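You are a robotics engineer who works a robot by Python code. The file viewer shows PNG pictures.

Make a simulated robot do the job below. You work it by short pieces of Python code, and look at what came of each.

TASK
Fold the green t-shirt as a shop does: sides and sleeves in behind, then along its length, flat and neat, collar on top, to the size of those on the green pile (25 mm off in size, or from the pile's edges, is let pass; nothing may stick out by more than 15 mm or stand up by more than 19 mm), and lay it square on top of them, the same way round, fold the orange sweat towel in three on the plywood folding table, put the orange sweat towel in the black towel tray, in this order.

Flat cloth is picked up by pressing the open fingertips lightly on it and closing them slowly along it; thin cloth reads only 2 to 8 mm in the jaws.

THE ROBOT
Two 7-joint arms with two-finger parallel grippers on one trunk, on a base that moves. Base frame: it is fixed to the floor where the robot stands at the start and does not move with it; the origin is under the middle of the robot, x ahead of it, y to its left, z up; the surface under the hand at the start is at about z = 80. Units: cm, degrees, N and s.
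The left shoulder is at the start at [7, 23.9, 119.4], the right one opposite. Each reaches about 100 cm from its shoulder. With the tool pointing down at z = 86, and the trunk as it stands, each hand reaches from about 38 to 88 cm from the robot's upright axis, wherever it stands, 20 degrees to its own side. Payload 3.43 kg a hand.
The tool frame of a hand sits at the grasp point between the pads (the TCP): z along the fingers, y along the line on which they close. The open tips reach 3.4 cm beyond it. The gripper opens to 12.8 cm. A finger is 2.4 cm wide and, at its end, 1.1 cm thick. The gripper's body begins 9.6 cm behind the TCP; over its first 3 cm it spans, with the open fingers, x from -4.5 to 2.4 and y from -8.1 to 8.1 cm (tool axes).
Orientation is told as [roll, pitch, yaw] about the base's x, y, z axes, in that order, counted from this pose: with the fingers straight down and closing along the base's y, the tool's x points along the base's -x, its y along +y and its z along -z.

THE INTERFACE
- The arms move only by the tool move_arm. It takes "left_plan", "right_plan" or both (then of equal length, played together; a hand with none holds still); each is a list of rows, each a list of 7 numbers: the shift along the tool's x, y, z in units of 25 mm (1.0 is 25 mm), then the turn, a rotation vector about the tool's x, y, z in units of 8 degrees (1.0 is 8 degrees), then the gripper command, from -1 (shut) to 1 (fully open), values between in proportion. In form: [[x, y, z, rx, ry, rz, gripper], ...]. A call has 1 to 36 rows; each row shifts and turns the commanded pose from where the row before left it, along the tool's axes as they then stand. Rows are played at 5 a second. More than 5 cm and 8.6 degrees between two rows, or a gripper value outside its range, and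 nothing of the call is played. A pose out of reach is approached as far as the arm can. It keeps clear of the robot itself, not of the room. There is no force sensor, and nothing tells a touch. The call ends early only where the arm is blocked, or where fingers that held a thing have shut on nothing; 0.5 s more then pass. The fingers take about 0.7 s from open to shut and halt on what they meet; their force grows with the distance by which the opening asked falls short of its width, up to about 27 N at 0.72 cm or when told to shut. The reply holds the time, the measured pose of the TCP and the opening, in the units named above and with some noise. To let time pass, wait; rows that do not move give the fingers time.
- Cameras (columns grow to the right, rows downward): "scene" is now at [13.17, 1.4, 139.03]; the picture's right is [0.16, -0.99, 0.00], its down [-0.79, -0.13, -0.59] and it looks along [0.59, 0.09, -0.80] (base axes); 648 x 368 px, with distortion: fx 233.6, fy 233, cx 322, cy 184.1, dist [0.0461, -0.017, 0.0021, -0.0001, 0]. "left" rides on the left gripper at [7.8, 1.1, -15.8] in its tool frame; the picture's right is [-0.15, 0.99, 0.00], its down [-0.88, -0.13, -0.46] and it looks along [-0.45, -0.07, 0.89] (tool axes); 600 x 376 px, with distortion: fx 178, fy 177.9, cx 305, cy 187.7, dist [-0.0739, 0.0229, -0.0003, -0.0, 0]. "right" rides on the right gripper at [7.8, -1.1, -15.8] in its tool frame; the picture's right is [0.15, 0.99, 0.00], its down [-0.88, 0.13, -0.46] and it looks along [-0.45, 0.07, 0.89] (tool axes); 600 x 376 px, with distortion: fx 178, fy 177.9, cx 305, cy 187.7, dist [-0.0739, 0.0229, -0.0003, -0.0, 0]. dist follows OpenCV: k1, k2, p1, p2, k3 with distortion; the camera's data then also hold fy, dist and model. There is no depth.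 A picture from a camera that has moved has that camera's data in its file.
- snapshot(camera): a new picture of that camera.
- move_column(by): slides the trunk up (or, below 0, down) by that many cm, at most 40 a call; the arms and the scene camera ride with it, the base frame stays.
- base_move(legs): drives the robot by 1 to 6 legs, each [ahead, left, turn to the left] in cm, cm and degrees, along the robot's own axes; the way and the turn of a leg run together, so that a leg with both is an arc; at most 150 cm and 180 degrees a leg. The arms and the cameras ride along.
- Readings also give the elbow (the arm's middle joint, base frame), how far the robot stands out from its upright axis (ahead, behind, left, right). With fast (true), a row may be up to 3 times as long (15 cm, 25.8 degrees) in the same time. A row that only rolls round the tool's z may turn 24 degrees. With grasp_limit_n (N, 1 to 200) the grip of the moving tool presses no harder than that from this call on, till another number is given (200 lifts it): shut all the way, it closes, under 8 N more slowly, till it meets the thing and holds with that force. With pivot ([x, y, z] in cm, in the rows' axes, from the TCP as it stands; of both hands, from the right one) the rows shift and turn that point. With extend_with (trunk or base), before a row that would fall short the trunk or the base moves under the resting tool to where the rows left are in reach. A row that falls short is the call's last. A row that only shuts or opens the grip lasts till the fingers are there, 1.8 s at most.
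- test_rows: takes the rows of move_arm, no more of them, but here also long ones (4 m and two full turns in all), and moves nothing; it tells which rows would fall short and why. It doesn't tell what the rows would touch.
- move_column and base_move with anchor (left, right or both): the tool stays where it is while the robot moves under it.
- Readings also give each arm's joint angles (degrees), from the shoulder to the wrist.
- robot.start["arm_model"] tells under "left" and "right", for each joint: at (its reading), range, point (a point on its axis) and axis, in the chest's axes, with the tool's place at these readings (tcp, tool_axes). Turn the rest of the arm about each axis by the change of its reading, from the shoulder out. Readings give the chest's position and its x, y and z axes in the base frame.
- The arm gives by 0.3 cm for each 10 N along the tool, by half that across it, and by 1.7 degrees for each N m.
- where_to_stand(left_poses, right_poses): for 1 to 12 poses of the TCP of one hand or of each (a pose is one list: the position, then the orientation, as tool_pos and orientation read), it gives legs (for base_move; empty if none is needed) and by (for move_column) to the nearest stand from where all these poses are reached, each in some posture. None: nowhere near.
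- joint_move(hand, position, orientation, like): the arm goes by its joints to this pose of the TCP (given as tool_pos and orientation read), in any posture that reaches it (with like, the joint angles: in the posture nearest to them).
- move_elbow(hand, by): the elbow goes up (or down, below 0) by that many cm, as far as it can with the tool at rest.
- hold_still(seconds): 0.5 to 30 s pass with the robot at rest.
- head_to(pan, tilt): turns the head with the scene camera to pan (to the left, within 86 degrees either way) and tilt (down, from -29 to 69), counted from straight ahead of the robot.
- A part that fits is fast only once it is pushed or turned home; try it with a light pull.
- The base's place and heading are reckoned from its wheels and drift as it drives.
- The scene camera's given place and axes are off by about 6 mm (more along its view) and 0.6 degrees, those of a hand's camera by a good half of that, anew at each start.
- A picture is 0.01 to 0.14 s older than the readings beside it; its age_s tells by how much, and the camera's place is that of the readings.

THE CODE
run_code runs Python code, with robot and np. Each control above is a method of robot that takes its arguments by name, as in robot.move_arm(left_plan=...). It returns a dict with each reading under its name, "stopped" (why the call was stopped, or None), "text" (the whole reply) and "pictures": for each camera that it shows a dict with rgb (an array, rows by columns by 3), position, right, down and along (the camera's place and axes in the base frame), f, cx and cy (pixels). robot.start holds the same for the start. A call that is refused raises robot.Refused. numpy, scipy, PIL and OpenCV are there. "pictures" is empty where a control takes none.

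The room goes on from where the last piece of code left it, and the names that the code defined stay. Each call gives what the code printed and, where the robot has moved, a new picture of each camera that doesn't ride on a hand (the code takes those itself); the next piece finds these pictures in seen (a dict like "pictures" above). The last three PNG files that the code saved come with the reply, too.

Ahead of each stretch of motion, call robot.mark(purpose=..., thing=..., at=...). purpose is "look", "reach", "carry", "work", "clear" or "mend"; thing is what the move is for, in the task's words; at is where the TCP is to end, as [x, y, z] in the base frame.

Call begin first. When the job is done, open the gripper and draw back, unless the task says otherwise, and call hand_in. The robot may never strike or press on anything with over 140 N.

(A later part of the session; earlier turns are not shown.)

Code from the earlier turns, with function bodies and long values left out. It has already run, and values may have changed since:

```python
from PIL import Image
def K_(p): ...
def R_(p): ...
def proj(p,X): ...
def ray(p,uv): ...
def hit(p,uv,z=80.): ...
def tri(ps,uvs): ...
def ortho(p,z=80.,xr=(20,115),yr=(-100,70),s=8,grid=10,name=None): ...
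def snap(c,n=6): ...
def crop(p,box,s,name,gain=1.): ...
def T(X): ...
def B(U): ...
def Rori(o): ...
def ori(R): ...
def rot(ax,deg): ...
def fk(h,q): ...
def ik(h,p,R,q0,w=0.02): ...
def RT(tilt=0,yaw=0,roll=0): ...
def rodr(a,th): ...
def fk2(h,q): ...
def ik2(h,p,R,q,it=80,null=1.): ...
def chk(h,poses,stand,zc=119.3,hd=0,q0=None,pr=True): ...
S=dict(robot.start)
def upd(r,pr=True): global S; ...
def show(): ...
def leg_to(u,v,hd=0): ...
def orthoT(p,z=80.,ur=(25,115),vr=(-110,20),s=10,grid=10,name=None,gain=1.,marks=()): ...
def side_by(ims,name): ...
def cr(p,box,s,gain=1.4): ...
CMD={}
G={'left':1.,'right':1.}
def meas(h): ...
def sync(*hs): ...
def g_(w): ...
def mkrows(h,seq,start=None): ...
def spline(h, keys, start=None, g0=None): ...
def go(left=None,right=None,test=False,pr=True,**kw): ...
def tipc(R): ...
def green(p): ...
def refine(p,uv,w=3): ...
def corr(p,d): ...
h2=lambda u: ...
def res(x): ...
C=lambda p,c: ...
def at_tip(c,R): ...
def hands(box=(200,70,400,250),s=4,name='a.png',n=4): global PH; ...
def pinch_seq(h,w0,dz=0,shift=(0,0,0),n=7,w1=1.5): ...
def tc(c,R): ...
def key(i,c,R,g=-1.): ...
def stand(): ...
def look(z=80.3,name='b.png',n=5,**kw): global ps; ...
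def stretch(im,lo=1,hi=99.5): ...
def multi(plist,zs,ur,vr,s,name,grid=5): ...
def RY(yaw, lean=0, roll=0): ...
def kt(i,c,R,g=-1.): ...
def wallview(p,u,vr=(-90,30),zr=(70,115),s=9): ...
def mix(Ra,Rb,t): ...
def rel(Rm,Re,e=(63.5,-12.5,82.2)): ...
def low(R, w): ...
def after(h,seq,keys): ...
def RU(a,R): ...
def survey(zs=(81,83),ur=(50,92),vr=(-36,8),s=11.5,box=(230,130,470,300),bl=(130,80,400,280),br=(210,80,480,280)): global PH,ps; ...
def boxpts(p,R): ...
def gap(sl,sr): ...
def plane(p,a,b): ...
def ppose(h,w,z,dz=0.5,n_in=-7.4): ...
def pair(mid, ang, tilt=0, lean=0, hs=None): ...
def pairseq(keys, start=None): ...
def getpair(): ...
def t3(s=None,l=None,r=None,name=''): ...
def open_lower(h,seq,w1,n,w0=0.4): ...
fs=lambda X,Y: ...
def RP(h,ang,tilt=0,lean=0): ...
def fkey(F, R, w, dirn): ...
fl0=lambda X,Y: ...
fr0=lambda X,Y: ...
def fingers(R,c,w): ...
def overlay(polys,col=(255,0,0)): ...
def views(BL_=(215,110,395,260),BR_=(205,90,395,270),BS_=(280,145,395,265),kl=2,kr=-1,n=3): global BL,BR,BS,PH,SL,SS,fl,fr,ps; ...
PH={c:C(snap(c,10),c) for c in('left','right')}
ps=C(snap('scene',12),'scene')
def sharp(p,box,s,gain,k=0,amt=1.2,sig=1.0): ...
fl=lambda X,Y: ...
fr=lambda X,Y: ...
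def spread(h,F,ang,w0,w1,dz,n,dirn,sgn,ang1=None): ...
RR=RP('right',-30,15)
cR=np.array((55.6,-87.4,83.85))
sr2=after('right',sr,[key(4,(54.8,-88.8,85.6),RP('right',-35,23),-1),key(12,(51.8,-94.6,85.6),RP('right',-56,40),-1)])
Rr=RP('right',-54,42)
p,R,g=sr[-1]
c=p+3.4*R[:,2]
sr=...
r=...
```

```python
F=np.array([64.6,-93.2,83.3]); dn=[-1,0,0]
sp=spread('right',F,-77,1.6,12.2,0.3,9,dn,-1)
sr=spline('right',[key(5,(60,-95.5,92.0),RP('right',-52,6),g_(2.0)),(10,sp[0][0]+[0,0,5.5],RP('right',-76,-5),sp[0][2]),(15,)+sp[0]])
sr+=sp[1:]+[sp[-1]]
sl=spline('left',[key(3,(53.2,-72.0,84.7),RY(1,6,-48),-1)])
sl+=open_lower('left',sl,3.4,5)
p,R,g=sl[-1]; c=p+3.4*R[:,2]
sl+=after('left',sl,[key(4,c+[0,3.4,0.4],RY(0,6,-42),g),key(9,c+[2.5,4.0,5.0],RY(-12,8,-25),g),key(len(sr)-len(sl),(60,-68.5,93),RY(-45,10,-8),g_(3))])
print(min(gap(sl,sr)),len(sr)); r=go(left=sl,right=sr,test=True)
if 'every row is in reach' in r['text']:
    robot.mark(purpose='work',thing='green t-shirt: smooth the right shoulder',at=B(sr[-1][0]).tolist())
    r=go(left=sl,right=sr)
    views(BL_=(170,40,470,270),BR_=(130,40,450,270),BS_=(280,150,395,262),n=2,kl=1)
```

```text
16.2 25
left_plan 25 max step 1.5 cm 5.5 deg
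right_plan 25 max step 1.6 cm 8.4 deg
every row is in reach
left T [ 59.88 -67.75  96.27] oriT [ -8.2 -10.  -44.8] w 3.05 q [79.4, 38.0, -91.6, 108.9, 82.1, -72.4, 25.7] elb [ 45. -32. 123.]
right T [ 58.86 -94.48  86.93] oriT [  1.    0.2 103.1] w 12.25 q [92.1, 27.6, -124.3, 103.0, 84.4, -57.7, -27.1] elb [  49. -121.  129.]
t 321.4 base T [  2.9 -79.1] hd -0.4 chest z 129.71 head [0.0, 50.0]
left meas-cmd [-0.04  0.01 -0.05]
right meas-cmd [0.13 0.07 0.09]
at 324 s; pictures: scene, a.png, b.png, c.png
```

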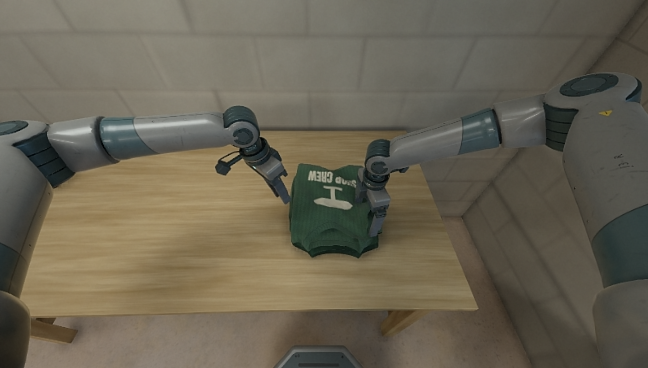

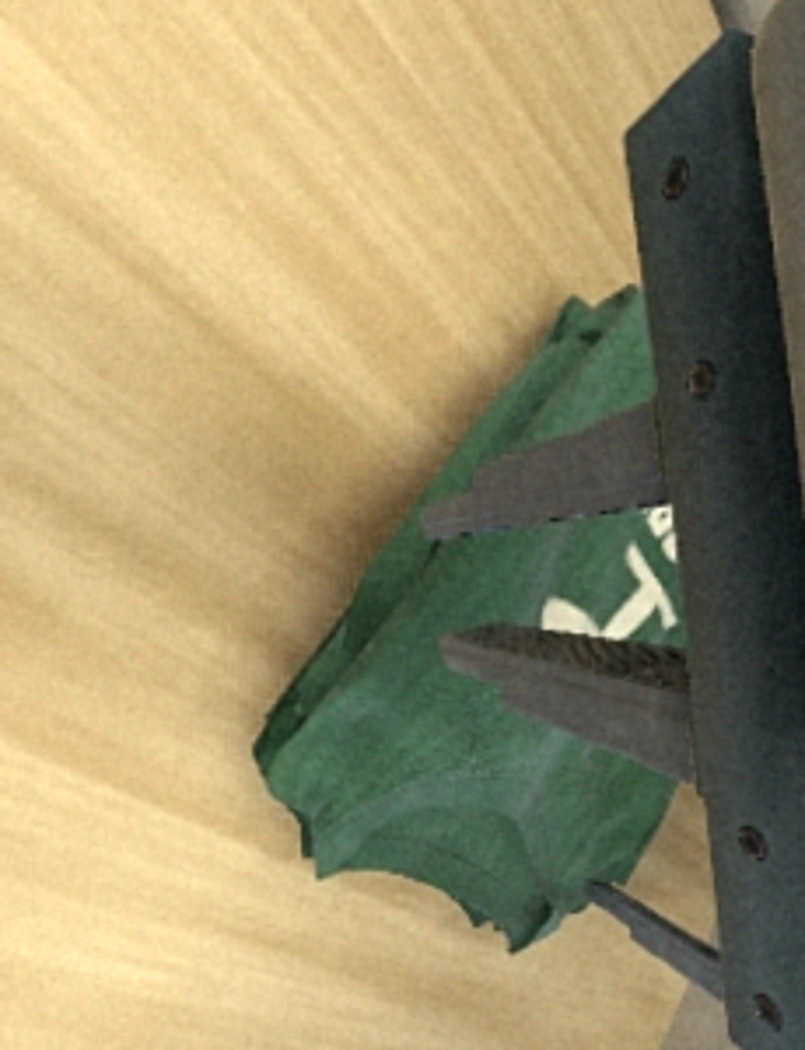

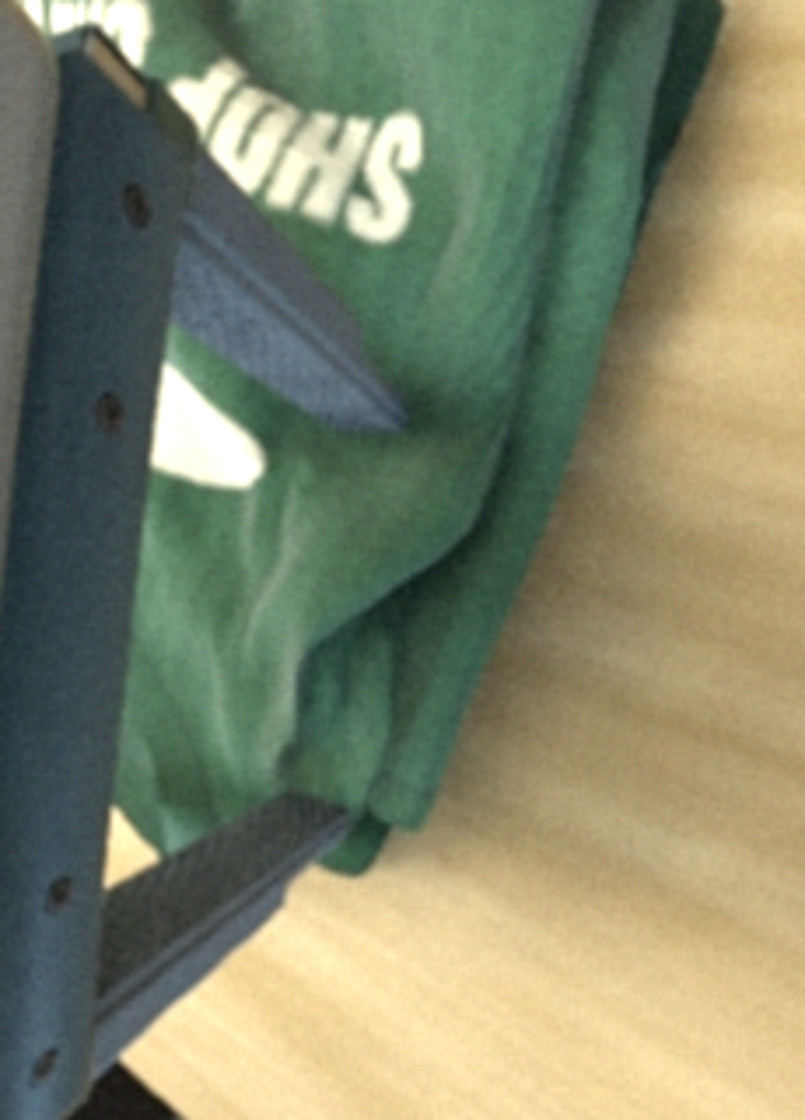

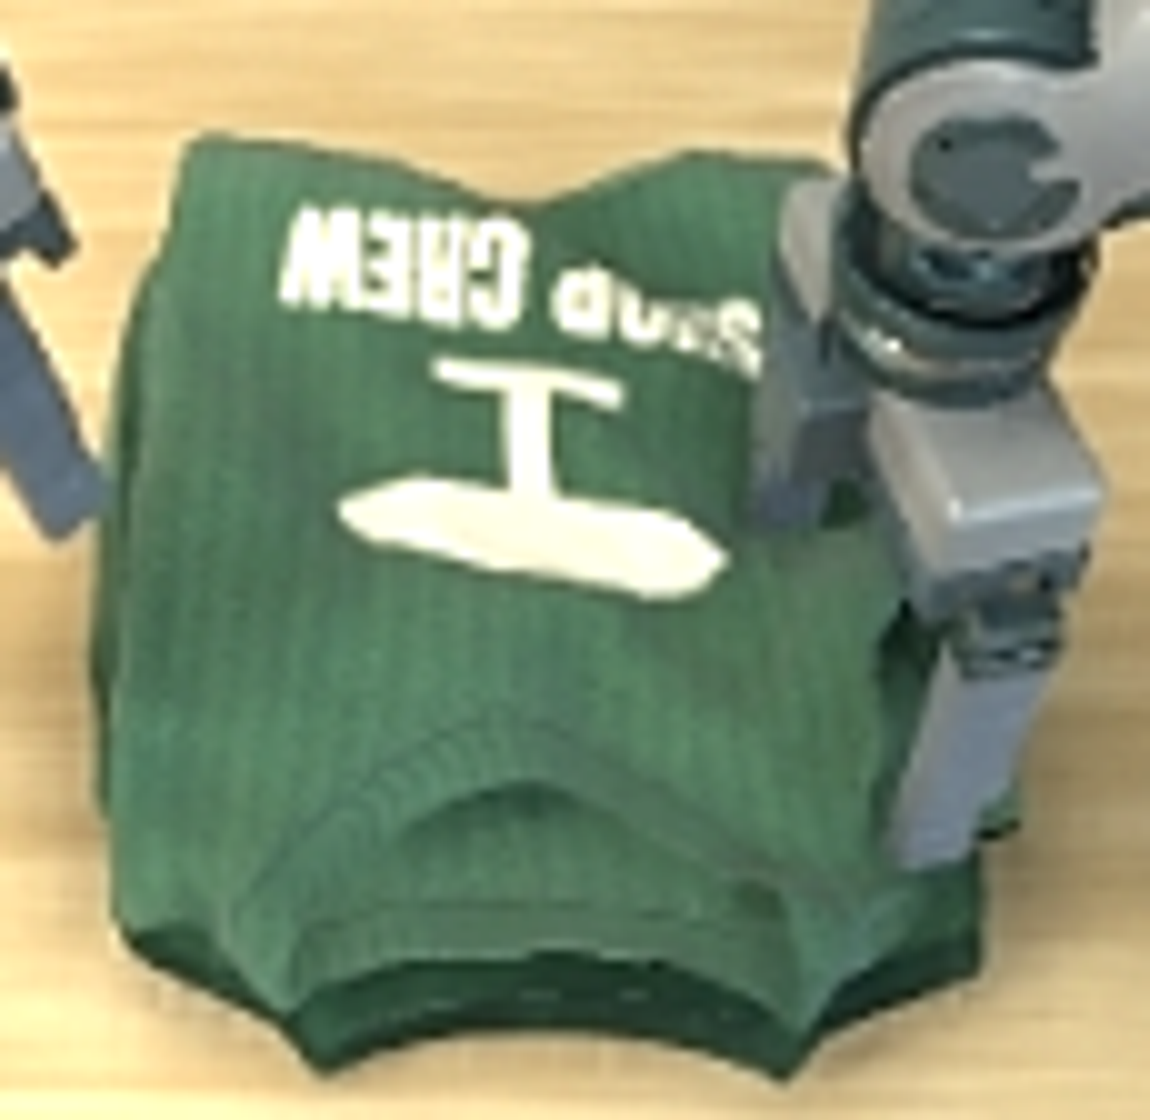

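```python
k1=fkey(F+[0.3,0,0.35],RP('right',-77,-1.3),11.0,dn)
RI=RY(180,25)
sr=spline('right',[(3,)+k1,(6,k1[0]+[0.5,0,4.2],RP('right',-72,-2),g_(10.5)),key(19,(62,-93.5,92),RY(178,20),g_(5))])
sl=spline('left',[key(8,(55,-75,92.5),RY(-22,16),g_(7)),key(19,(50.5,-83.5,90),RY(0,22),g_(12.3))])
print(min(gap(sl,sr))); r=go(left=sl,right=sr,test=True)
if 'every row is in reach' in r['text']:
    robot.mark(purpose='reach',thing='green t-shirt: neck and right side, to smooth it',at=B(sl[-1][0]).tolist())
    r=go(left=sl,right=sr)
    views(BL_=(150,60,470,290),BR_=(130,30,450,290),BS_=(280,150,395,262),n=3,kl=2,kr=0)
```

```text
9.5
left_plan 19 max step 1.4 cm 4.1 deg
right_plan 19 max step 1.9 cm 7.3 deg
every row is in reach
left T [ 49.23 -83.57  93.11] oriT [  0.2 -22.1   0.1] w 12.25 q [71.5, 9.7, -96.9, 122.2, 48.6, -100.3, 111.6] elb [ 51. -51. 116.]
right T [ 63.14 -93.62  95.16] oriT [-1.000e-01 -2.020e+01  1.779e+02] w 5.0 q [91.0, 24.1, -111.0, 80.9, 111.4, -81.2, -126.7] elb [  50. -118.  129.]
t 328.3 base T [  2.9 -79.1] hd -0.4 chest z 129.41 head [0.0, 50.0]
left meas-cmd [ 0.   -0.07 -0.04]
right meas-cmd [-0.03 -0.08 -0.03]
at 328 s; pictures: scene, a.png, b.png, c.png
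```

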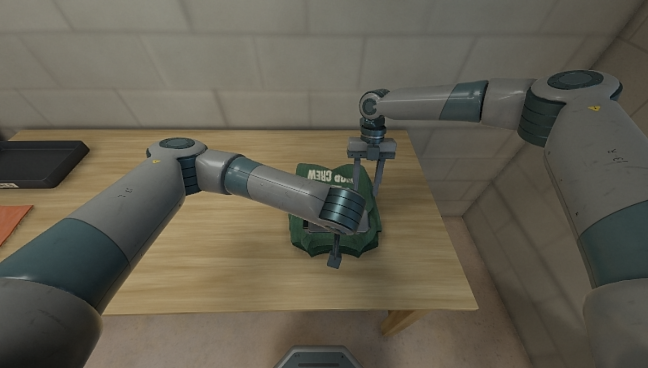

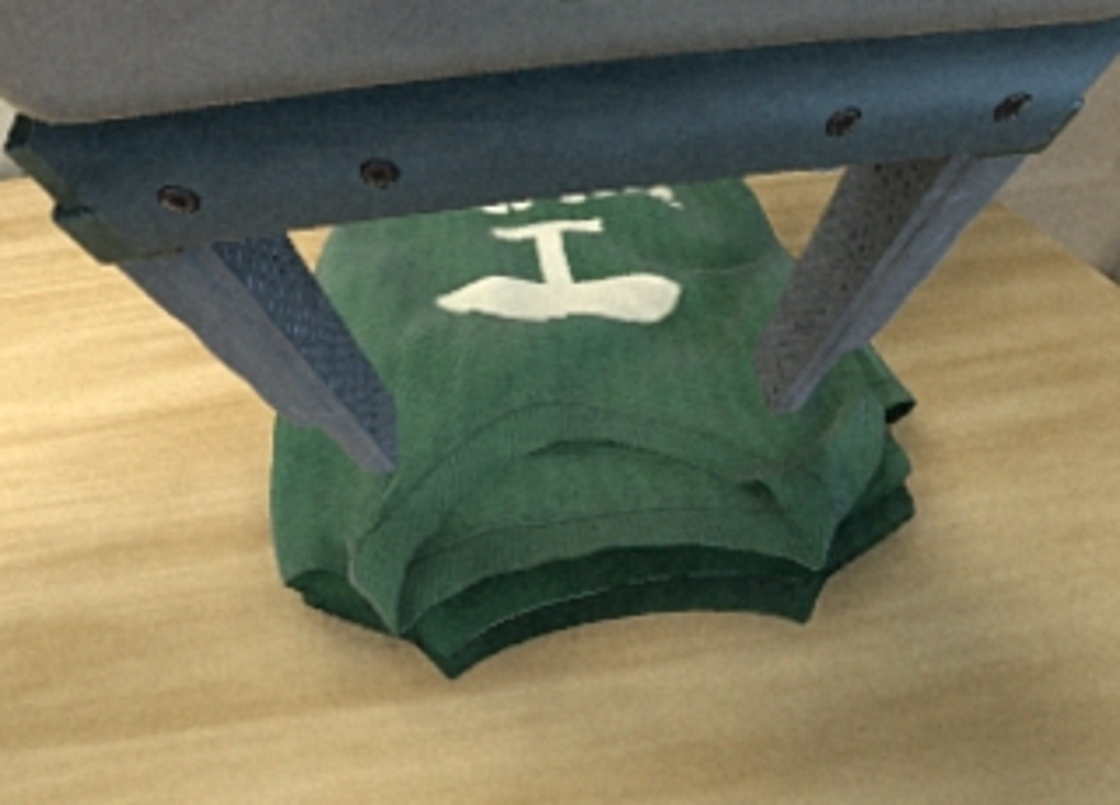

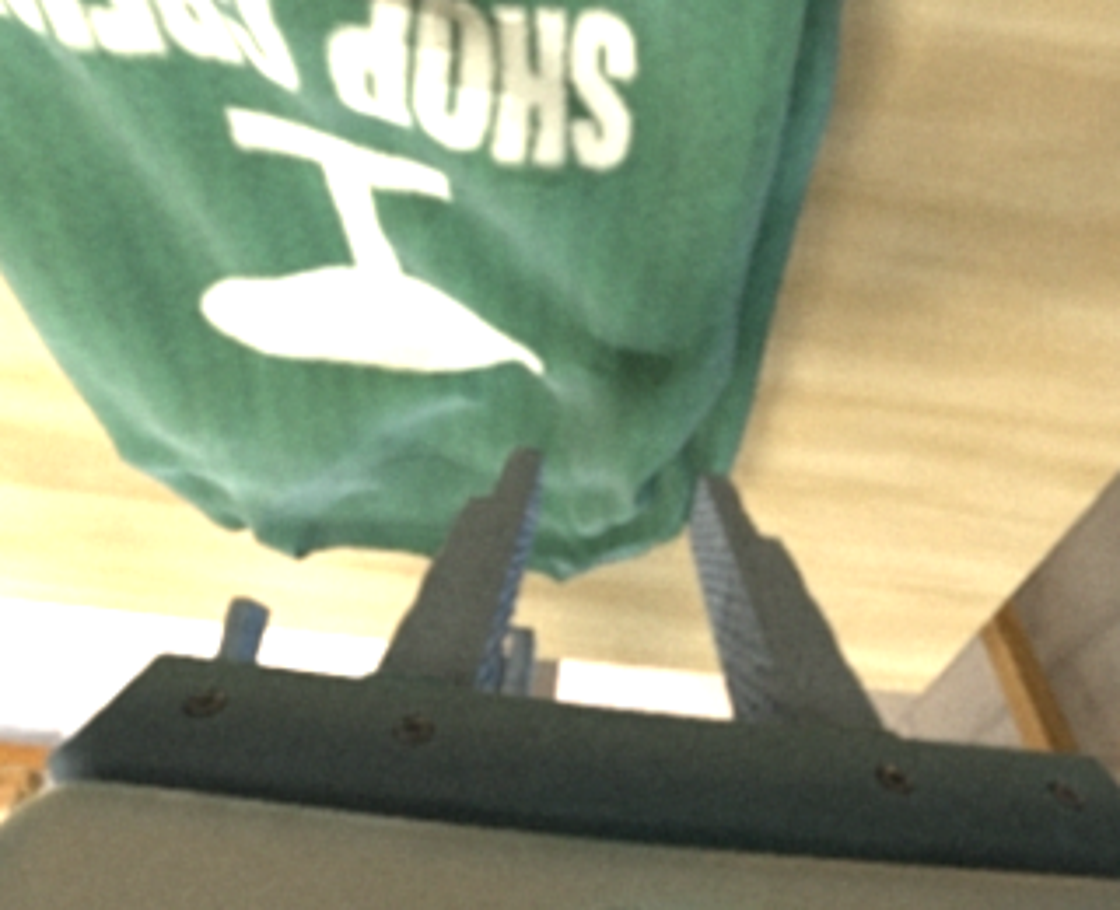

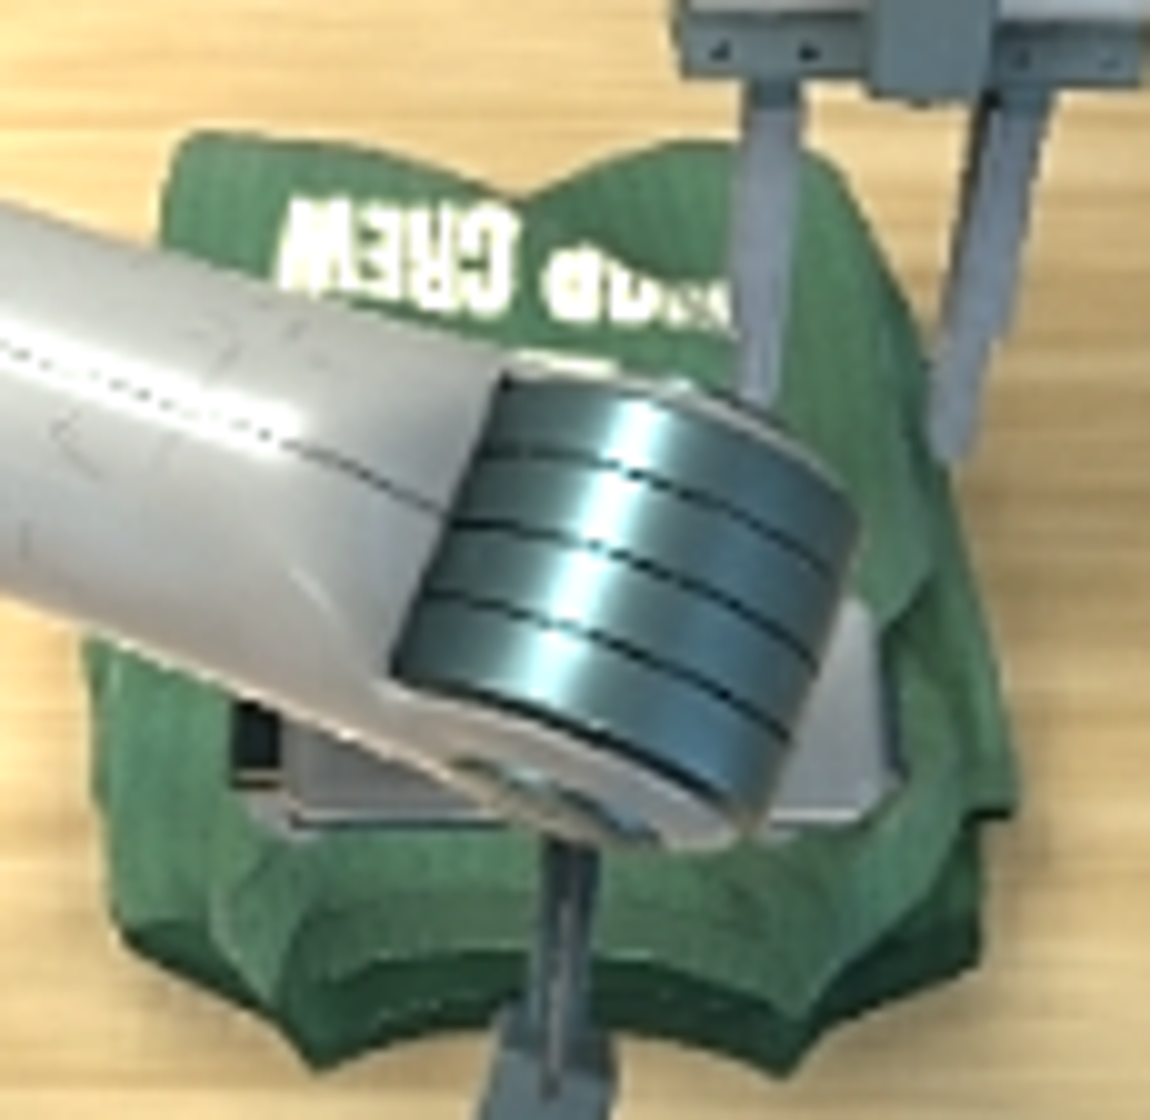

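```python
RA=RY(0,20); RI=RY(180,25)
def kz(i,u,v,zl,R,w): return key(i,(u,v,zl+low(R,w)),R,g_(w))
sl=spline('left',[kz(3,53.6,-84.2,86,RA,12.6),kz(7,54,-84.3,82.5,RA,12.6)])
sr=spline('right',[kz(5,60.2,-92.4,87.5,RI,4),kz(9,60.5,-92.4,84.0,RI,4),kz(12,64.5,-92.4,83.7,RI,4),kz(19,76.5,-92.2,83.7,RI,4),kz(22,78.8,-92.2,83.5,RI,4),kz(24,79.0,-92.2,82.8,RI,4)])
sr+=[sr[-1]]; sl+=[sl[-1]]*(len(sr)-len(sl))
print(min(gap(sl,sr))); r=go(left=sl,right=sr,test=True)
if 'every row is in reach' in r['text']:
    robot.mark(purpose='work',thing='green t-shirt: smooth it flat toward the fold',at=B(sr[-1][0]).tolist())
    r=go(left=sl,right=sr)
    views(BL_=(150,60,470,290),BR_=(130,30,450,290),BS_=(280,130,395,262),n=2,kl=2,kr=0)
```

```text
8.3
left_plan 25 max step 2.0 cm 0.9 deg
right_plan 25 max step 2.0 cm 1.5 deg
right hand would fall short: row 17, 18, 19, 20, 21, 22, 24 (row 17: the arm is stretched; short by 2.0 cm and 0.0 degrees; no clear posture reaches the last pose from here; it does with the base 20.0 cm ahead and 0.0 to the left; with extend_with the robot looks for a place from which the rows are in reach)
at 328 s; pictures: scene
```

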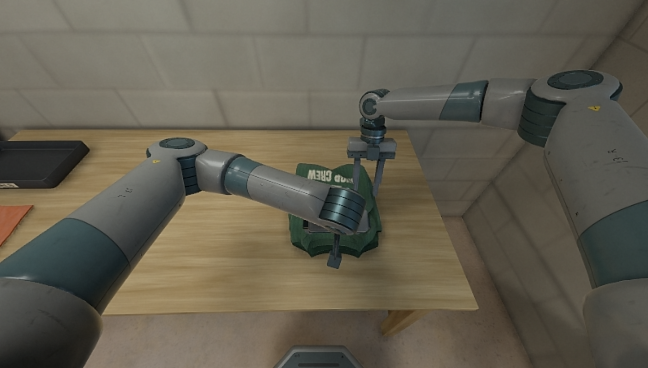

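```python
RA=RY(0,10); RI=RY(180,22); RI2=RY(180,14)
ql=S['left']['joints'] if 'left' in S and isinstance(S['left'],dict) and 'joints' in S['left'] else [71.5,9.7,-96.9,122.2,48.6,-100.3,111.6]
chk('left',[CMD['left'],kz(7,54,-84.3,82.5,RA,12.6)[1:3]],(10.9,-79.1),129.4,-0.4,[71.5,9.7,-96.9,122.2,48.6,-100.3,111.6])
chk('right',[CMD['right'],kz(9,60.5,-92.4,84.0,RI,4)[1:3],kz(9,70.5,-92.4,84.0,RI,4)[1:3],kz(24,79.0,-92.2,82.8,RI2,4)[1:3],kz(24,79.0,-76,82.8,RI2,4)[1:3]],(10.9,-79.1),129.4,-0.4,[91.0,24.1,-111.0,80.9,111.4,-81.2,-126.7]);
```

```text
l [49.0, -84.0, 93.0] err 0.0 margin 13 [84, 2, -113, 130, 54, -92, 134] elbow [60.0, -57.0, 124.0]
   l [53.0, -84.0, 86.0] err 0.0 margin 29 [74, 8, -108, 115, 58, -83, 113] elbow [59.0, -53.0, 117.0]
   r [63.0, -94.0, 95.0] err 0.0 margin 33 [87, 30, -105, 97, 104, -82, -115] elbow [56.0, -122.0, 127.0]
   r [62.0, -92.0, 88.0] err 0.0 margin 34 [78, 28, -104, 93, 99, -81, -117] elbow [56.0, -121.0, 121.0]
   r [72.0, -92.0, 88.0] err 0.0 margin 29 [79, 19, -103, 68, 103, -86, -133] elbow [58.0, -115.0, 121.0]
   r [80.0, -92.0, 86.0] err 0.0 margin 29 [77, 13, -99, 51, 96, -84, -143] elbow [58.0, -110.0, 119.0]
   r [80.0, -76.0, 86.0] err 0.0 margin 12 [74, -11, -93, 24, 92, -87, -146] elbow [57.0, -92.0, 118.0]
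at 328 s; pictures: none, as the robot has not moved
```

```python
robot.mark(purpose='reach',thing='green t-shirt: fold end, to smooth it',at=B(CMD['right'][0]).tolist())
r=robot.base_move(legs=[[8,0,0]],anchor='both'); upd(r); sync('left','right')
sl=spline('left',[kz(3,53.0,-84.2,86,RY(0,14),12.6),kz(7,53.6,-84.3,82.5,RA,12.6)])
sr=spline('right',[kz(5,60.6,-92.4,87.5,RI,4),kz(9,61,-92.4,84.0,RI,4),kz(12,65,-92.4,83.7,RI,4),kz(19,76.5,-92.2,83.7,RY(180,17),4),kz(22,78.8,-92.2,83.5,RI2,4),kz(24,79.0,-92.2,82.8,RI2,4)])
sr+=[sr[-1]]; sl+=[sl[-1]]*(len(sr)-len(sl))
print(min(gap(sl,sr))); r=go(left=sl,right=sr,test=True)
if 'every row is in reach' in r['text'] and min(gap(sl,sr))>3:
    robot.mark(purpose='work',thing='green t-shirt: smooth it flat toward the fold',at=B(sr[-1][0]).tolist())
    r=go(left=sl,right=sr)
    views(BL_=(150,60,470,290),BR_=(100,30,450,290),BS_=(270,140,405,285),n=2,kl=2,kr=0)
```

```text
left T [ 49.29 -83.62  93.18] oriT [  0.2 -22.1   0.1] w 12.25 q [67.2, 5.3, -99.3, 131.2, 46.8, -109.5, 122.4] elb [ 58. -55. 113.]
right T [ 63.26 -93.61  95.15] oriT [-1.000e-01 -2.010e+01  1.779e+02] w 5.0 q [92.2, 29.4, -112.5, 98.9, 107.9, -75.9, -114.8] elb [  57. -122.  130.]
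t 330.7 base T [ 11.5 -79.2] hd -0.5 chest z 129.71 head [0.0, 50.0]
6.2
left_plan 25 max step 1.9 cm 3.3 deg
right_plan 25 max step 1.8 cm 1.3 deg
every row is in reach
left T [ 53.09 -84.26  86.17] oriT [ -0.  -10.3  -0.1] w 12.55 q [67.9, 9.2, -102.0, 116.5, 53.7, -90.3, 110.9] elb [ 58. -52. 113.]
right T [ 79.66 -92.07  86.61] oriT [   0.   -14.6 -179.7] w 3.95 q [82.0, 13.0, -111.2, 54.8, 106.7, -77.8, -141.8] elb [  60. -110.  123.]
t 335.8 base T [ 11.5 -79.2] hd -0.5 chest z 129.73 head [0.0, 50.0]
left meas-cmd [0.08 0.04 0.11]
right meas-cmd [-0.16  0.13  0.22]
at 339 s; pictures: scene, a.png, b.png, c.png
```

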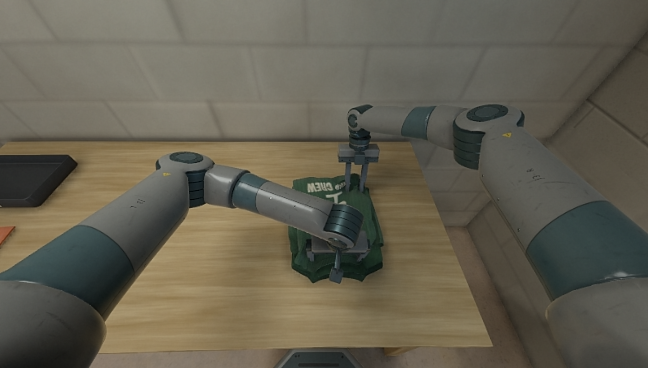

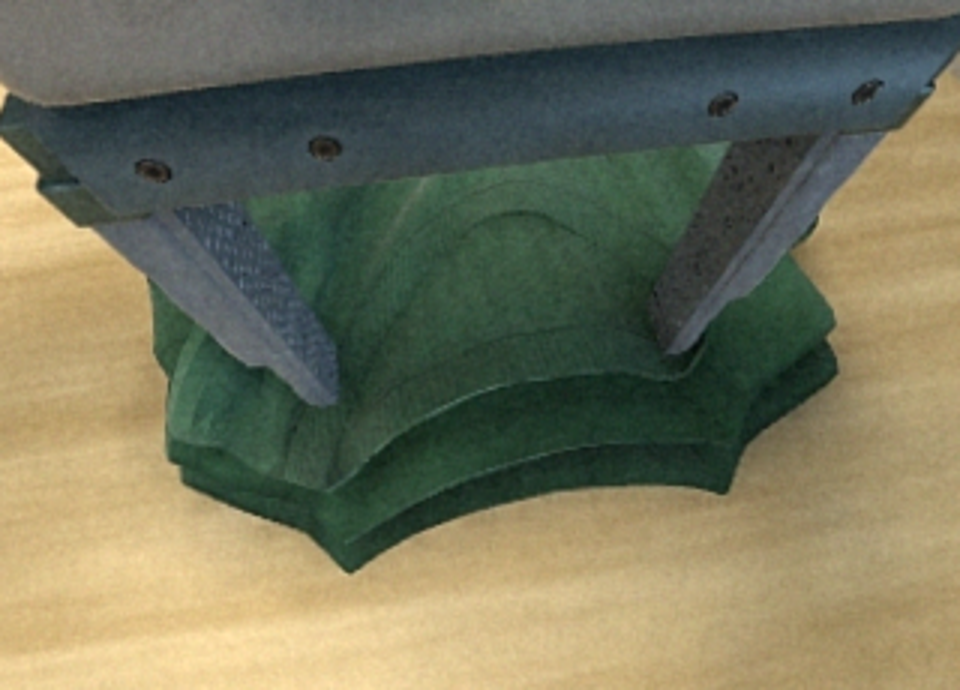

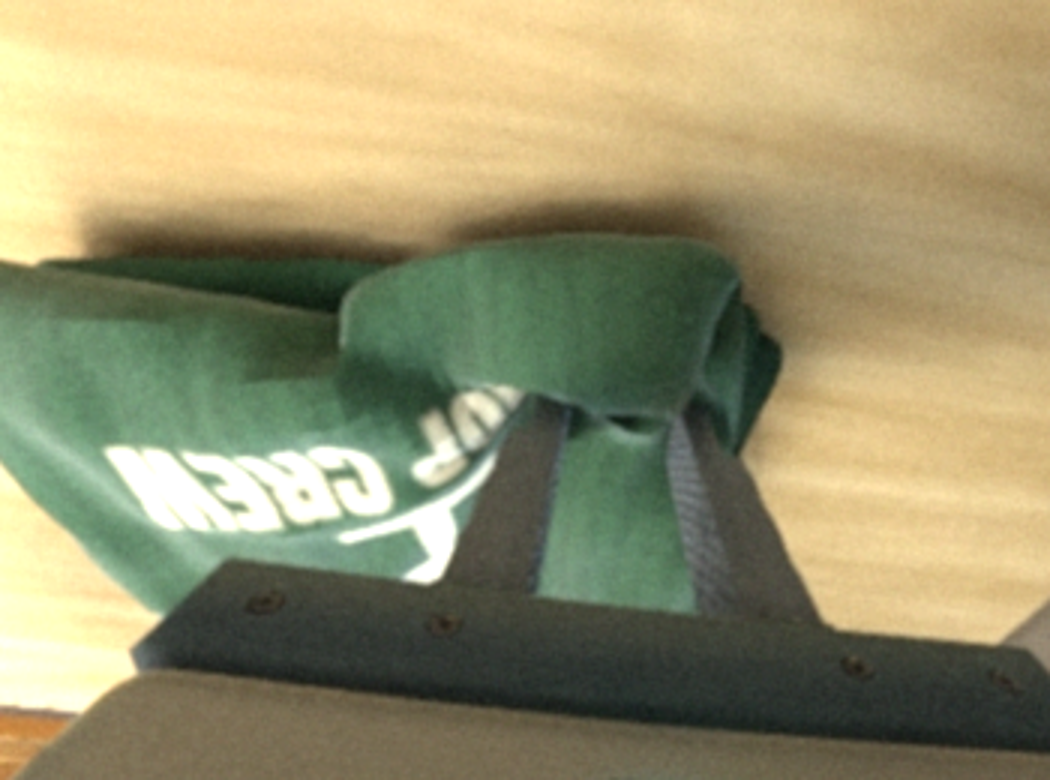

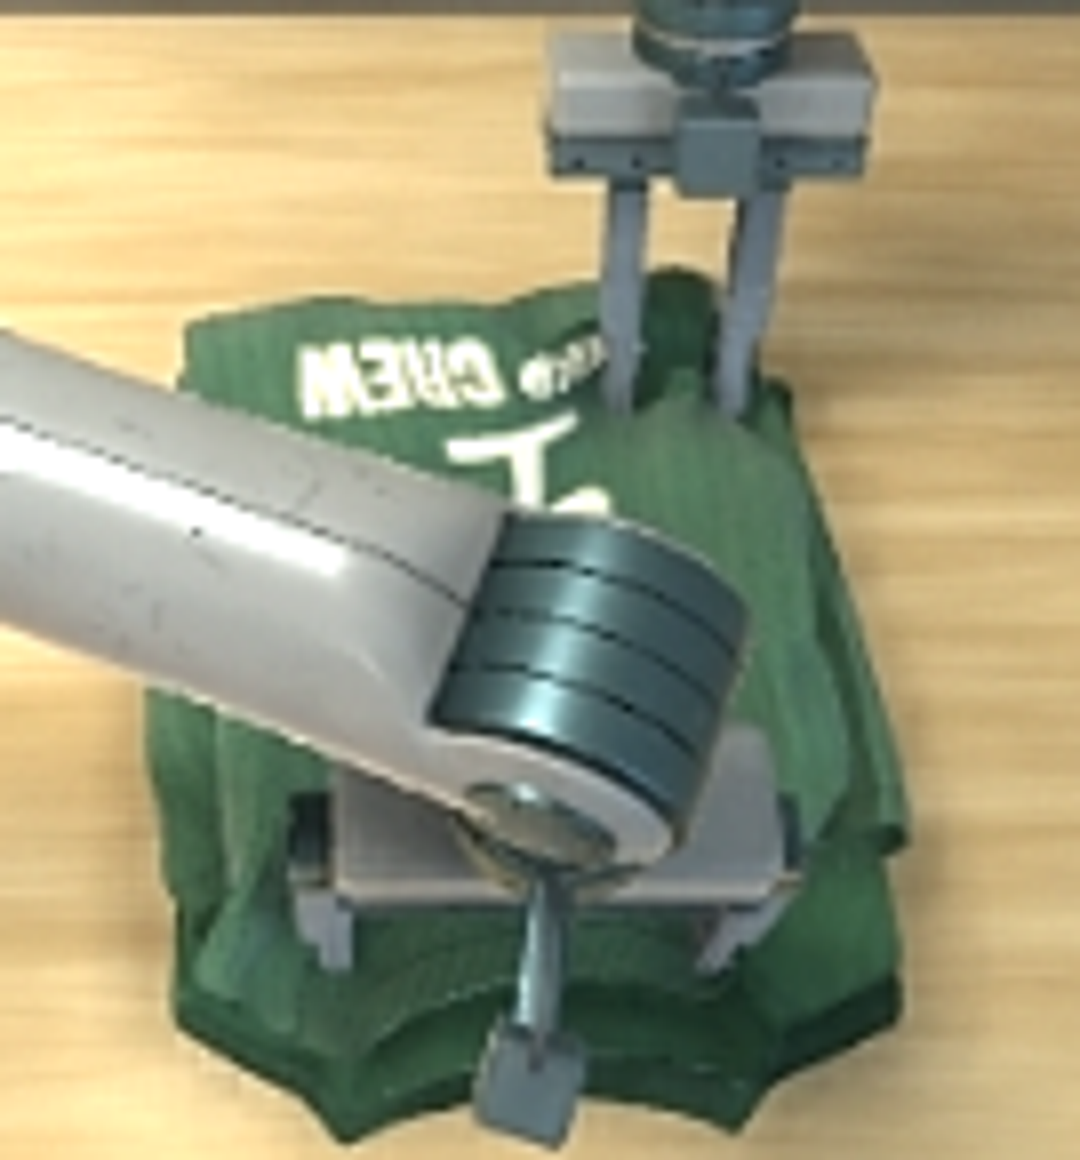

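```python
show()
print({h:(meas(h)[0]-CMD[h][0]).round(2) for h in('left','right')})
side_by([orthoT(ps,z=84.5,ur=(40,92),vr=(-106,-62),s=14,grid=5,gain=1.6),orthoT(PH['left'],z=82.1,ur=(40,62),vr=(-106,-62),s=14,grid=5,gain=2.0),orthoT(PH['right'],z=84.5,ur=(62,92),vr=(-106,-62),s=14,grid=5,gain=1.8)],'a.png')
t3((303,415),None,(150,525),'W near')
t3((450,442),None,(345,540),'T left')
t3((575,420),None,(490,470),'T right')
t3((495,398),None,(390,505),'C')
t3((355,1065),(330,490),None,'L collar')
t3((190,975),(168,440),None,'L shoulder')
t3((345,1143),(350,572),None,'pile bottom L collar')
t3((735,1135),(727,493),None,'pile bottom R collar')
t3((903,985),(835,325),None,'pile top R sh')
t3((670,268),None,(600,330),'lobe top')
```

```text
left T [ 53.09 -84.26  86.17] oriT [ -0.  -10.3  -0.1] w 12.55 q [67.9, 9.2, -102.0, 116.5, 53.7, -90.3, 110.9] elb [ 58. -52. 113.]
right T [ 79.66 -92.07  86.61] oriT [   0.   -14.6 -179.7] w 3.95 q [82.0, 13.0, -111.2, 54.8, 106.7, -77.8, -141.8] elb [  60. -110.  123.]
t 335.8 base T [ 11.5 -79.2] hd -0.5 chest z 129.73 head [0.0, 50.0]
{'left': array([0.08, 0.04, 0.11]), 'right': array([-0.16,  0.13,  0.22])}
W near [ 74.5 -75.5  87.7] [[-0.2, -0.1], [1.0, 0.1]]
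T left [ 73.8 -81.9  86.6] [[0.4, 0.2], [-1.1, -0.2]]
T right [ 76.7 -87.4  84.6] [[-0.1, -0.0], [0.4, 0.1]]
C [ 76.2 -84.   86.6] [[0.5, 0.2], [-1.7, -0.3]]
L collar [ 48.8 -78.2  83.6] [[0.0, -0.1], [-0.0, -0.3]]
L shoulder [ 52.  -72.1  82.9] [[-0.2, 0.8], [-0.5, 2.1]]
pile bottom L collar [ 47.2 -77.9  79.9] [[0.1, 0.4], [0.4, 1.0]]
pile bottom R collar [ 47.4 -91.7  80.8] [[0.0, -0.1], [-0.0, -0.3]]
pile top R sh [ 52.4 -98.1  82.5] [[-0.3, -0.9], [-1.2, -1.8]]
lobe top [ 84.1 -91.4  86.6] [[-1.8, -0.1], [8.0, 2.6]]
at 339 s; pictures: a.png
```

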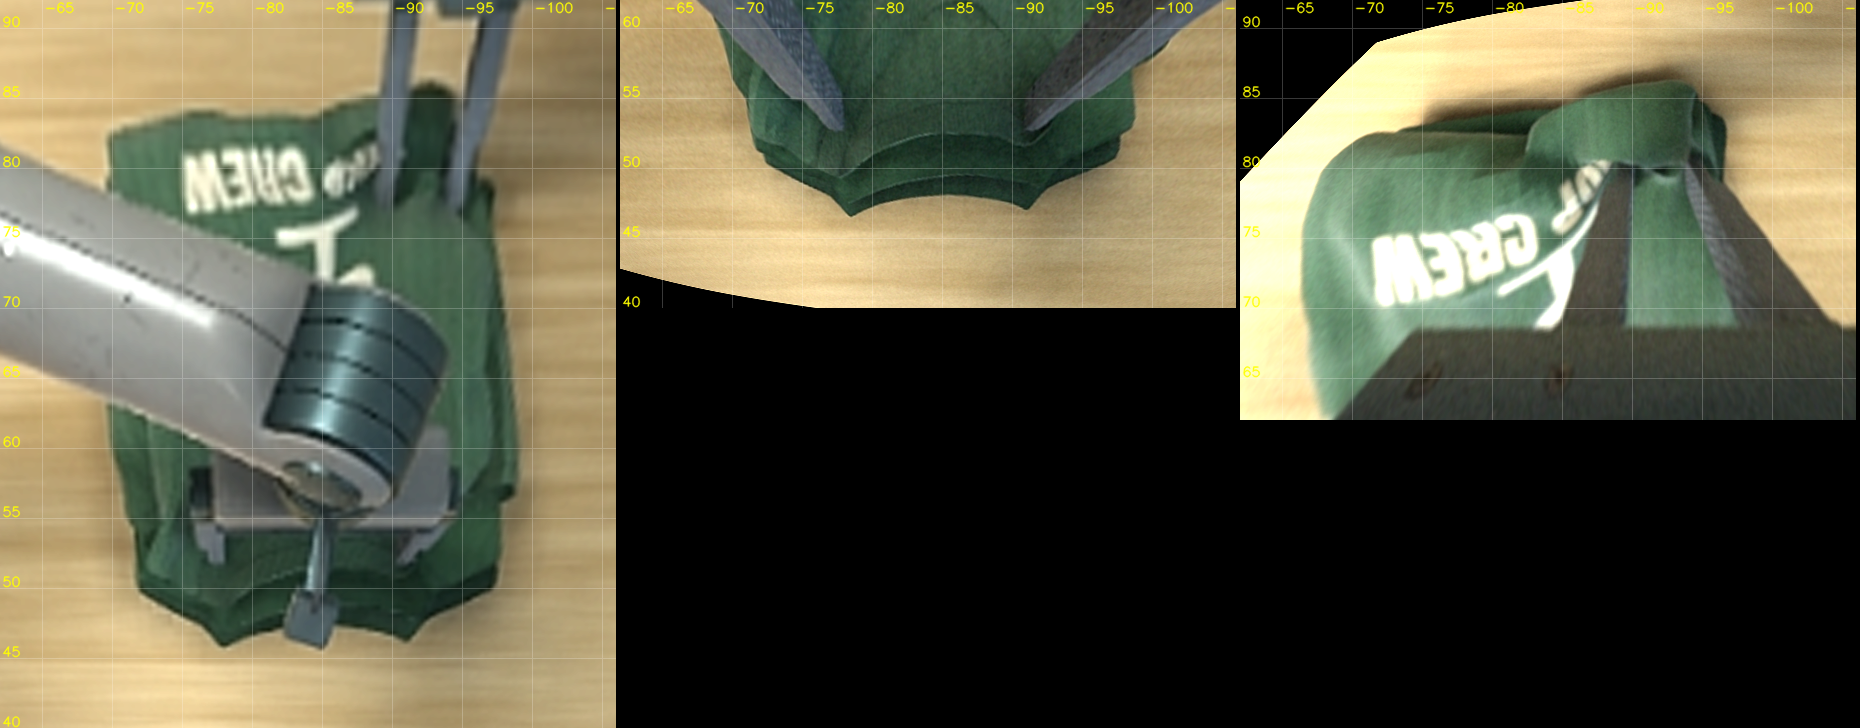

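```python
sr=spline('right',[kz(6,75.8,-92.5,83.0,RI2,4),kz(9,74.2,-92.8,84.2,RY(180,12),4),kz(13,72,-94,89.5,RY(178,8),4),key(24,(57,-98.5,91),RP('right',-22,24),g_(3.6))])
sl=[(CMD['left'][0],CMD['left'][1],G['left'])]*10
sl+=after('left',sl,[kz(4,53.6,-83,87.5,RA,12.0),key(14,(59,-72,93),RY(-8,12,-8),g_(6))])
print(min(gap(sl,sr))); r=go(left=sl,right=sr,test=True)
if 'every row is in reach' in r['text'] and min(gap(sl,sr))>3:
    robot.mark(purpose='mend',thing='green t-shirt: ease the dragged side back',at=B(sr[-1][0]).tolist())
    r=go(left=sl,right=sr)
    views(BL_=(150,60,470,290),BR_=(170,50,430,280),BS_=(270,160,405,295),n=4,kl=2,kr=-1)
```

```text
6.2
left_plan 24 max step 1.8 cm 1.8 deg
right_plan 24 max step 2.0 cm 4.1 deg
every row is in reach
left T [ 58.48 -71.44  96.29] oriT [ -8.  -11.9  -8. ] w 5.97 q [77.4, 35.0, -94.4, 130.4, 62.6, -79.6, 88.8] elb [ 54. -34. 122.]
right T [ 56.46 -99.77  94.09] oriT [-24.1   0.2 158.1] w 3.6 q [88.0, 59.2, -114.9, 133.0, 65.1, -47.9, -78.5] elb [  42. -139.  128.]
t 348.3 base T [ 11.5 -79.2] hd -0.5 chest z 129.72 head [0.0, 50.0]
left meas-cmd [ 0.11 -0.01 -0.  ]
right meas-cmd [-0.02  0.02 -0.02]
at 348 s; pictures: scene, a.png, b.png, c.png
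```

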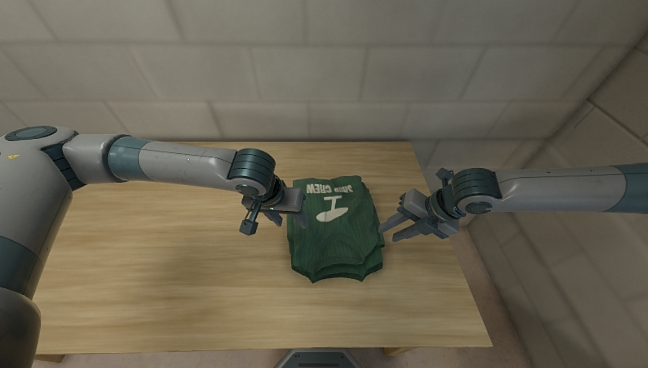

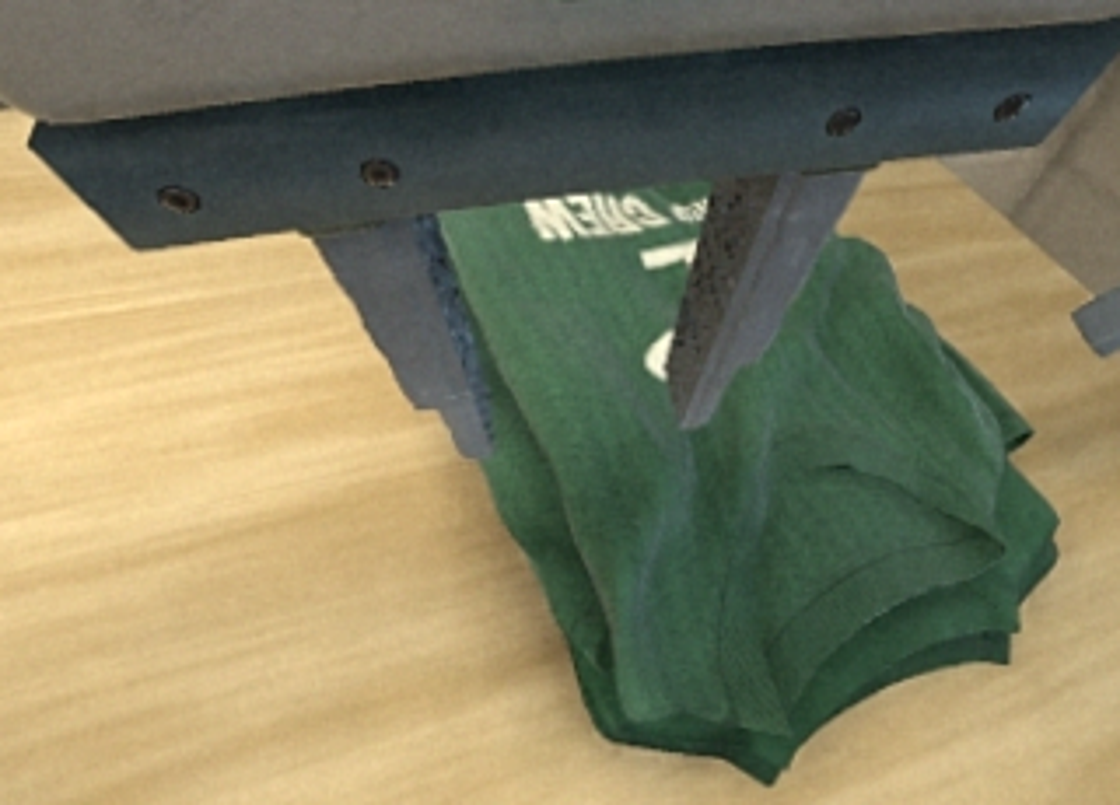

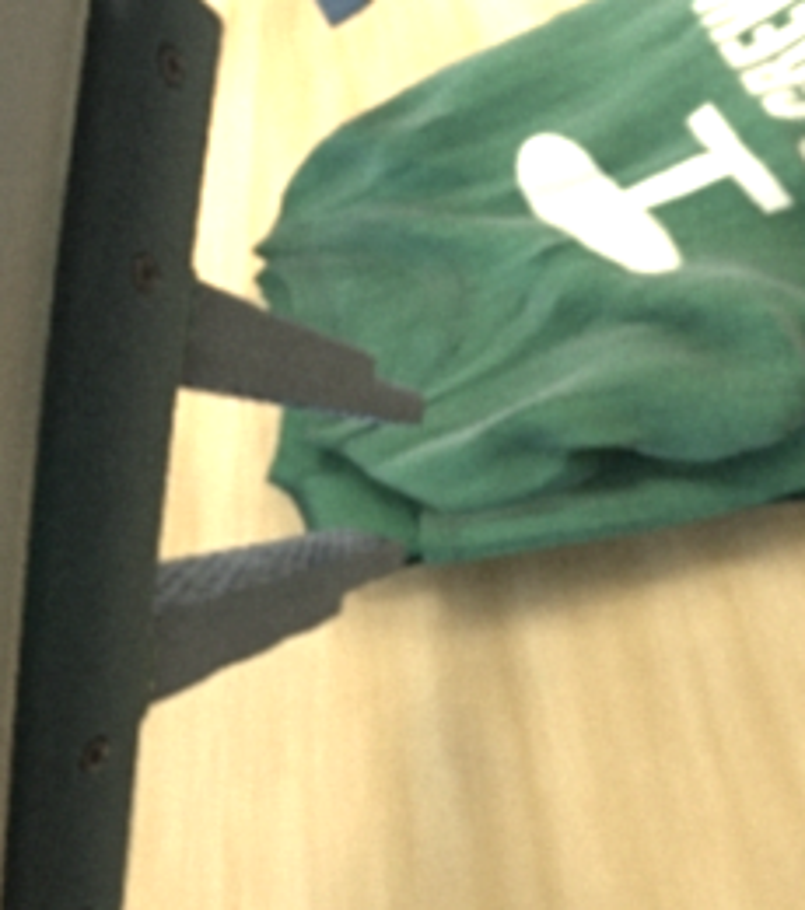

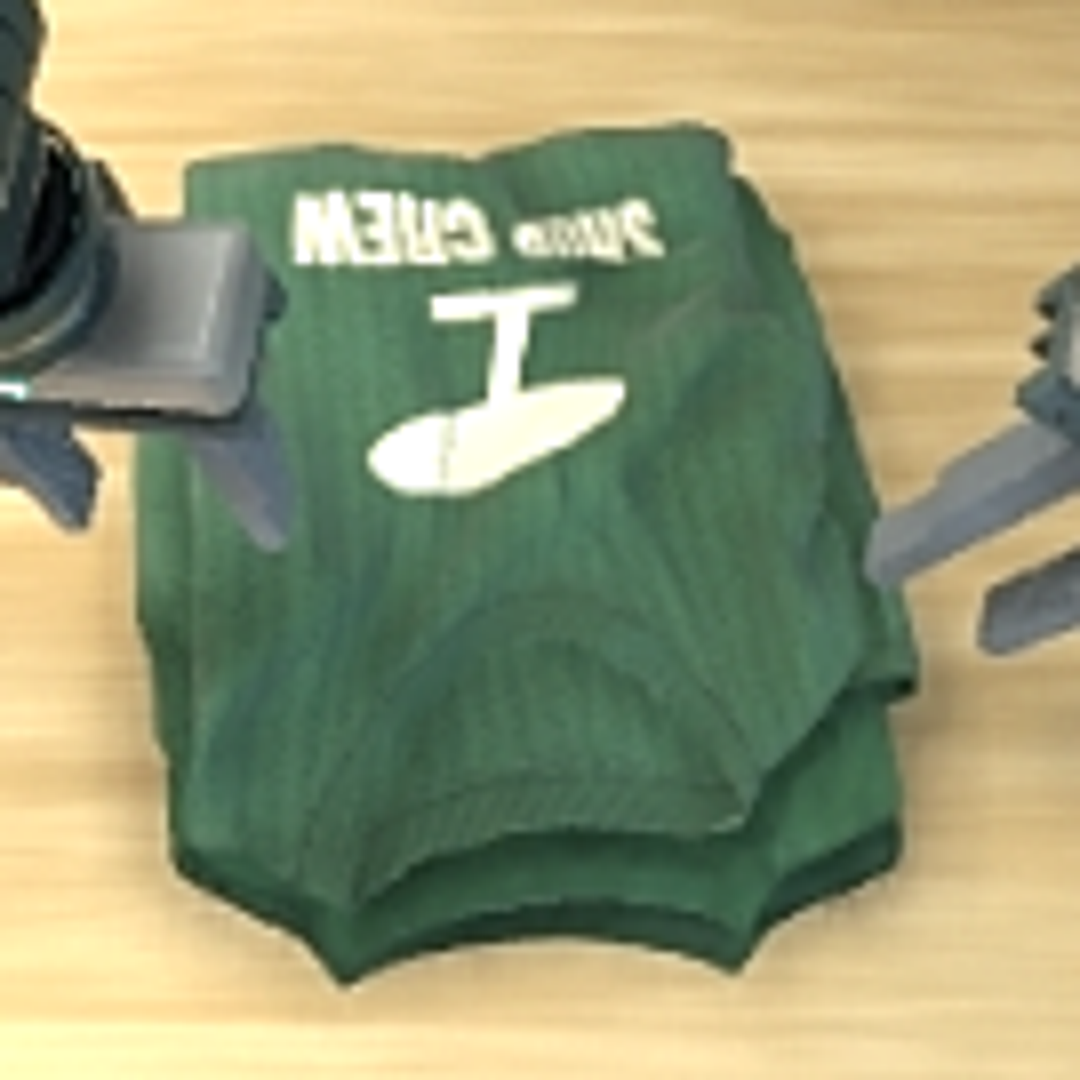

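```python
t3((750,815),(1003,550),(320,440),'R collar pt')
t3((850,670),(1003,450),(440,507),'R sh corner')
t3((790,750),(990,510),(375,470),'R seam')
t3((860,610),None,(530,492),'R side')
t3((820,525),(940,345),(580,460),'R notch')
t3((830,390),(900,290),(730,460),'R bulge')
t3((915,690),(1032,435),(422,560),'hem R corner')
t3((367,460),(645,362),(525,145),'print L')
t3((625,388),None,(678,268),'print R')
t3((433,308),(642,262),(700,108),'T left')
t3((575,295),None,(780,208),'T right')
t3((295,260),(540,240),None,'W')
t3((350,915),(785,738),(255,252),'L collar')
t3((195,810),(628,720),None,'L shoulder')
t3((345,987),(772,785),None,'pile bottom L collar')
t3((738,973),(1008,662),None,'pile bottom R collar')
t3((745,930),(1017,630),(270,478),'pile top R collar')
t3((900,825),(1057,520),None,'pile top R sh')
t3((175,850),(605,735),None,'pile top L sh')
print(T(hit(ps,np.array([[491,346.5],[410,141.5],[200,351.5],[200,141.5]]),80.)).round(1))
side_by([orthoT(ps,z=82,ur=(28,92),vr=(-130,-62),s=14,grid=5,gain=1.5),orthoT(PH['right'],z=84.5,ur=(45,75),vr=(-104,-80),s=28,grid=2,gain=1.9)],'a.png')
```

```text
R collar pt [ 52.  -92.3  83.8] [[-0.4, -0.5], [0.9, 0.6], [1.1, 1.4]]
R sh corner [ 57.3 -96.9  83.7] [[0.1, 0.9], [2.4, 2.9], [1.0, 2.7]]
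R seam [ 54.5 -94.2  83. ] [[-0.5, 0.7], [1.3, 2.4], [1.1, 1.6]]
R side [ 60.9 -97.3  83.5] [[-1.7, -2.1], [4.1, 3.5]]
R notch [ 63.3 -96.5  85.1] [[0.6, -0.7], [1.4, 0.1], [0.6, 2.6]]
R bulge [ 68.6 -97.7  85.2] [[0.4, 1.9], [1.2, 2.8], [-0.1, 0.4]]
hem R corner [ 56.7 -99.1  84. ] [[-0.1, -0.2], [-0.3, -0.4], [0.0, -0.2]]
print L [ 65.3 -78.5  85.8] [[0.3, 0.5], [-0.5, -1.3], [-2.1, -1.6]]
print R [ 69.2 -89.   85.6] [[-0.1, -0.3], [0.5, 0.5]]
T left [ 72.5 -81.   86.4] [[-0.1, 0.3], [0.1, 0.9], [0.5, 0.2]]
T right [ 73.8 -87.2  85.7] [[0.0, 0.2], [-0.3, -0.4]]
W [ 74.3 -75.3  87.4] [[0.2, 0.3], [0.4, 0.4]]
L collar [ 48.5 -77.9  83.7] [[-0.6, -0.4], [-0.3, 0.5], [0.7, 0.4]]
L shoulder [ 51.1 -72.3  85.2] [[-1.2, 1.4], [-1.5, 3.8]]
pile bottom L collar [ 47.1 -77.9  80.3] [[0.1, -0.1], [0.0, -0.2]]
pile bottom R collar [ 47.7 -92.   80. ] [[0.0, -0.0], [-0.0, -0.1]]
pile top R collar [ 48.6 -92.3  81.5] [[0.5, 0.1], [-0.3, -0.6], [-0.7, -0.6]]
pile top R sh [ 52.4 -98.2  82.3] [[0.1, -0.6], [-0.2, -1.0]]
pile top L sh [ 50.9 -71.6  82.7] [[-0.4, 0.5], [-0.5, 1.3]]
[[  32.8 -121.7   80. ]
 [ 110.3 -121.4   80. ]
 [  31.8  -51.4   80. ]
 [ 109.2  -25.5   80. ]]
at 348 s; pictures: a.png
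```

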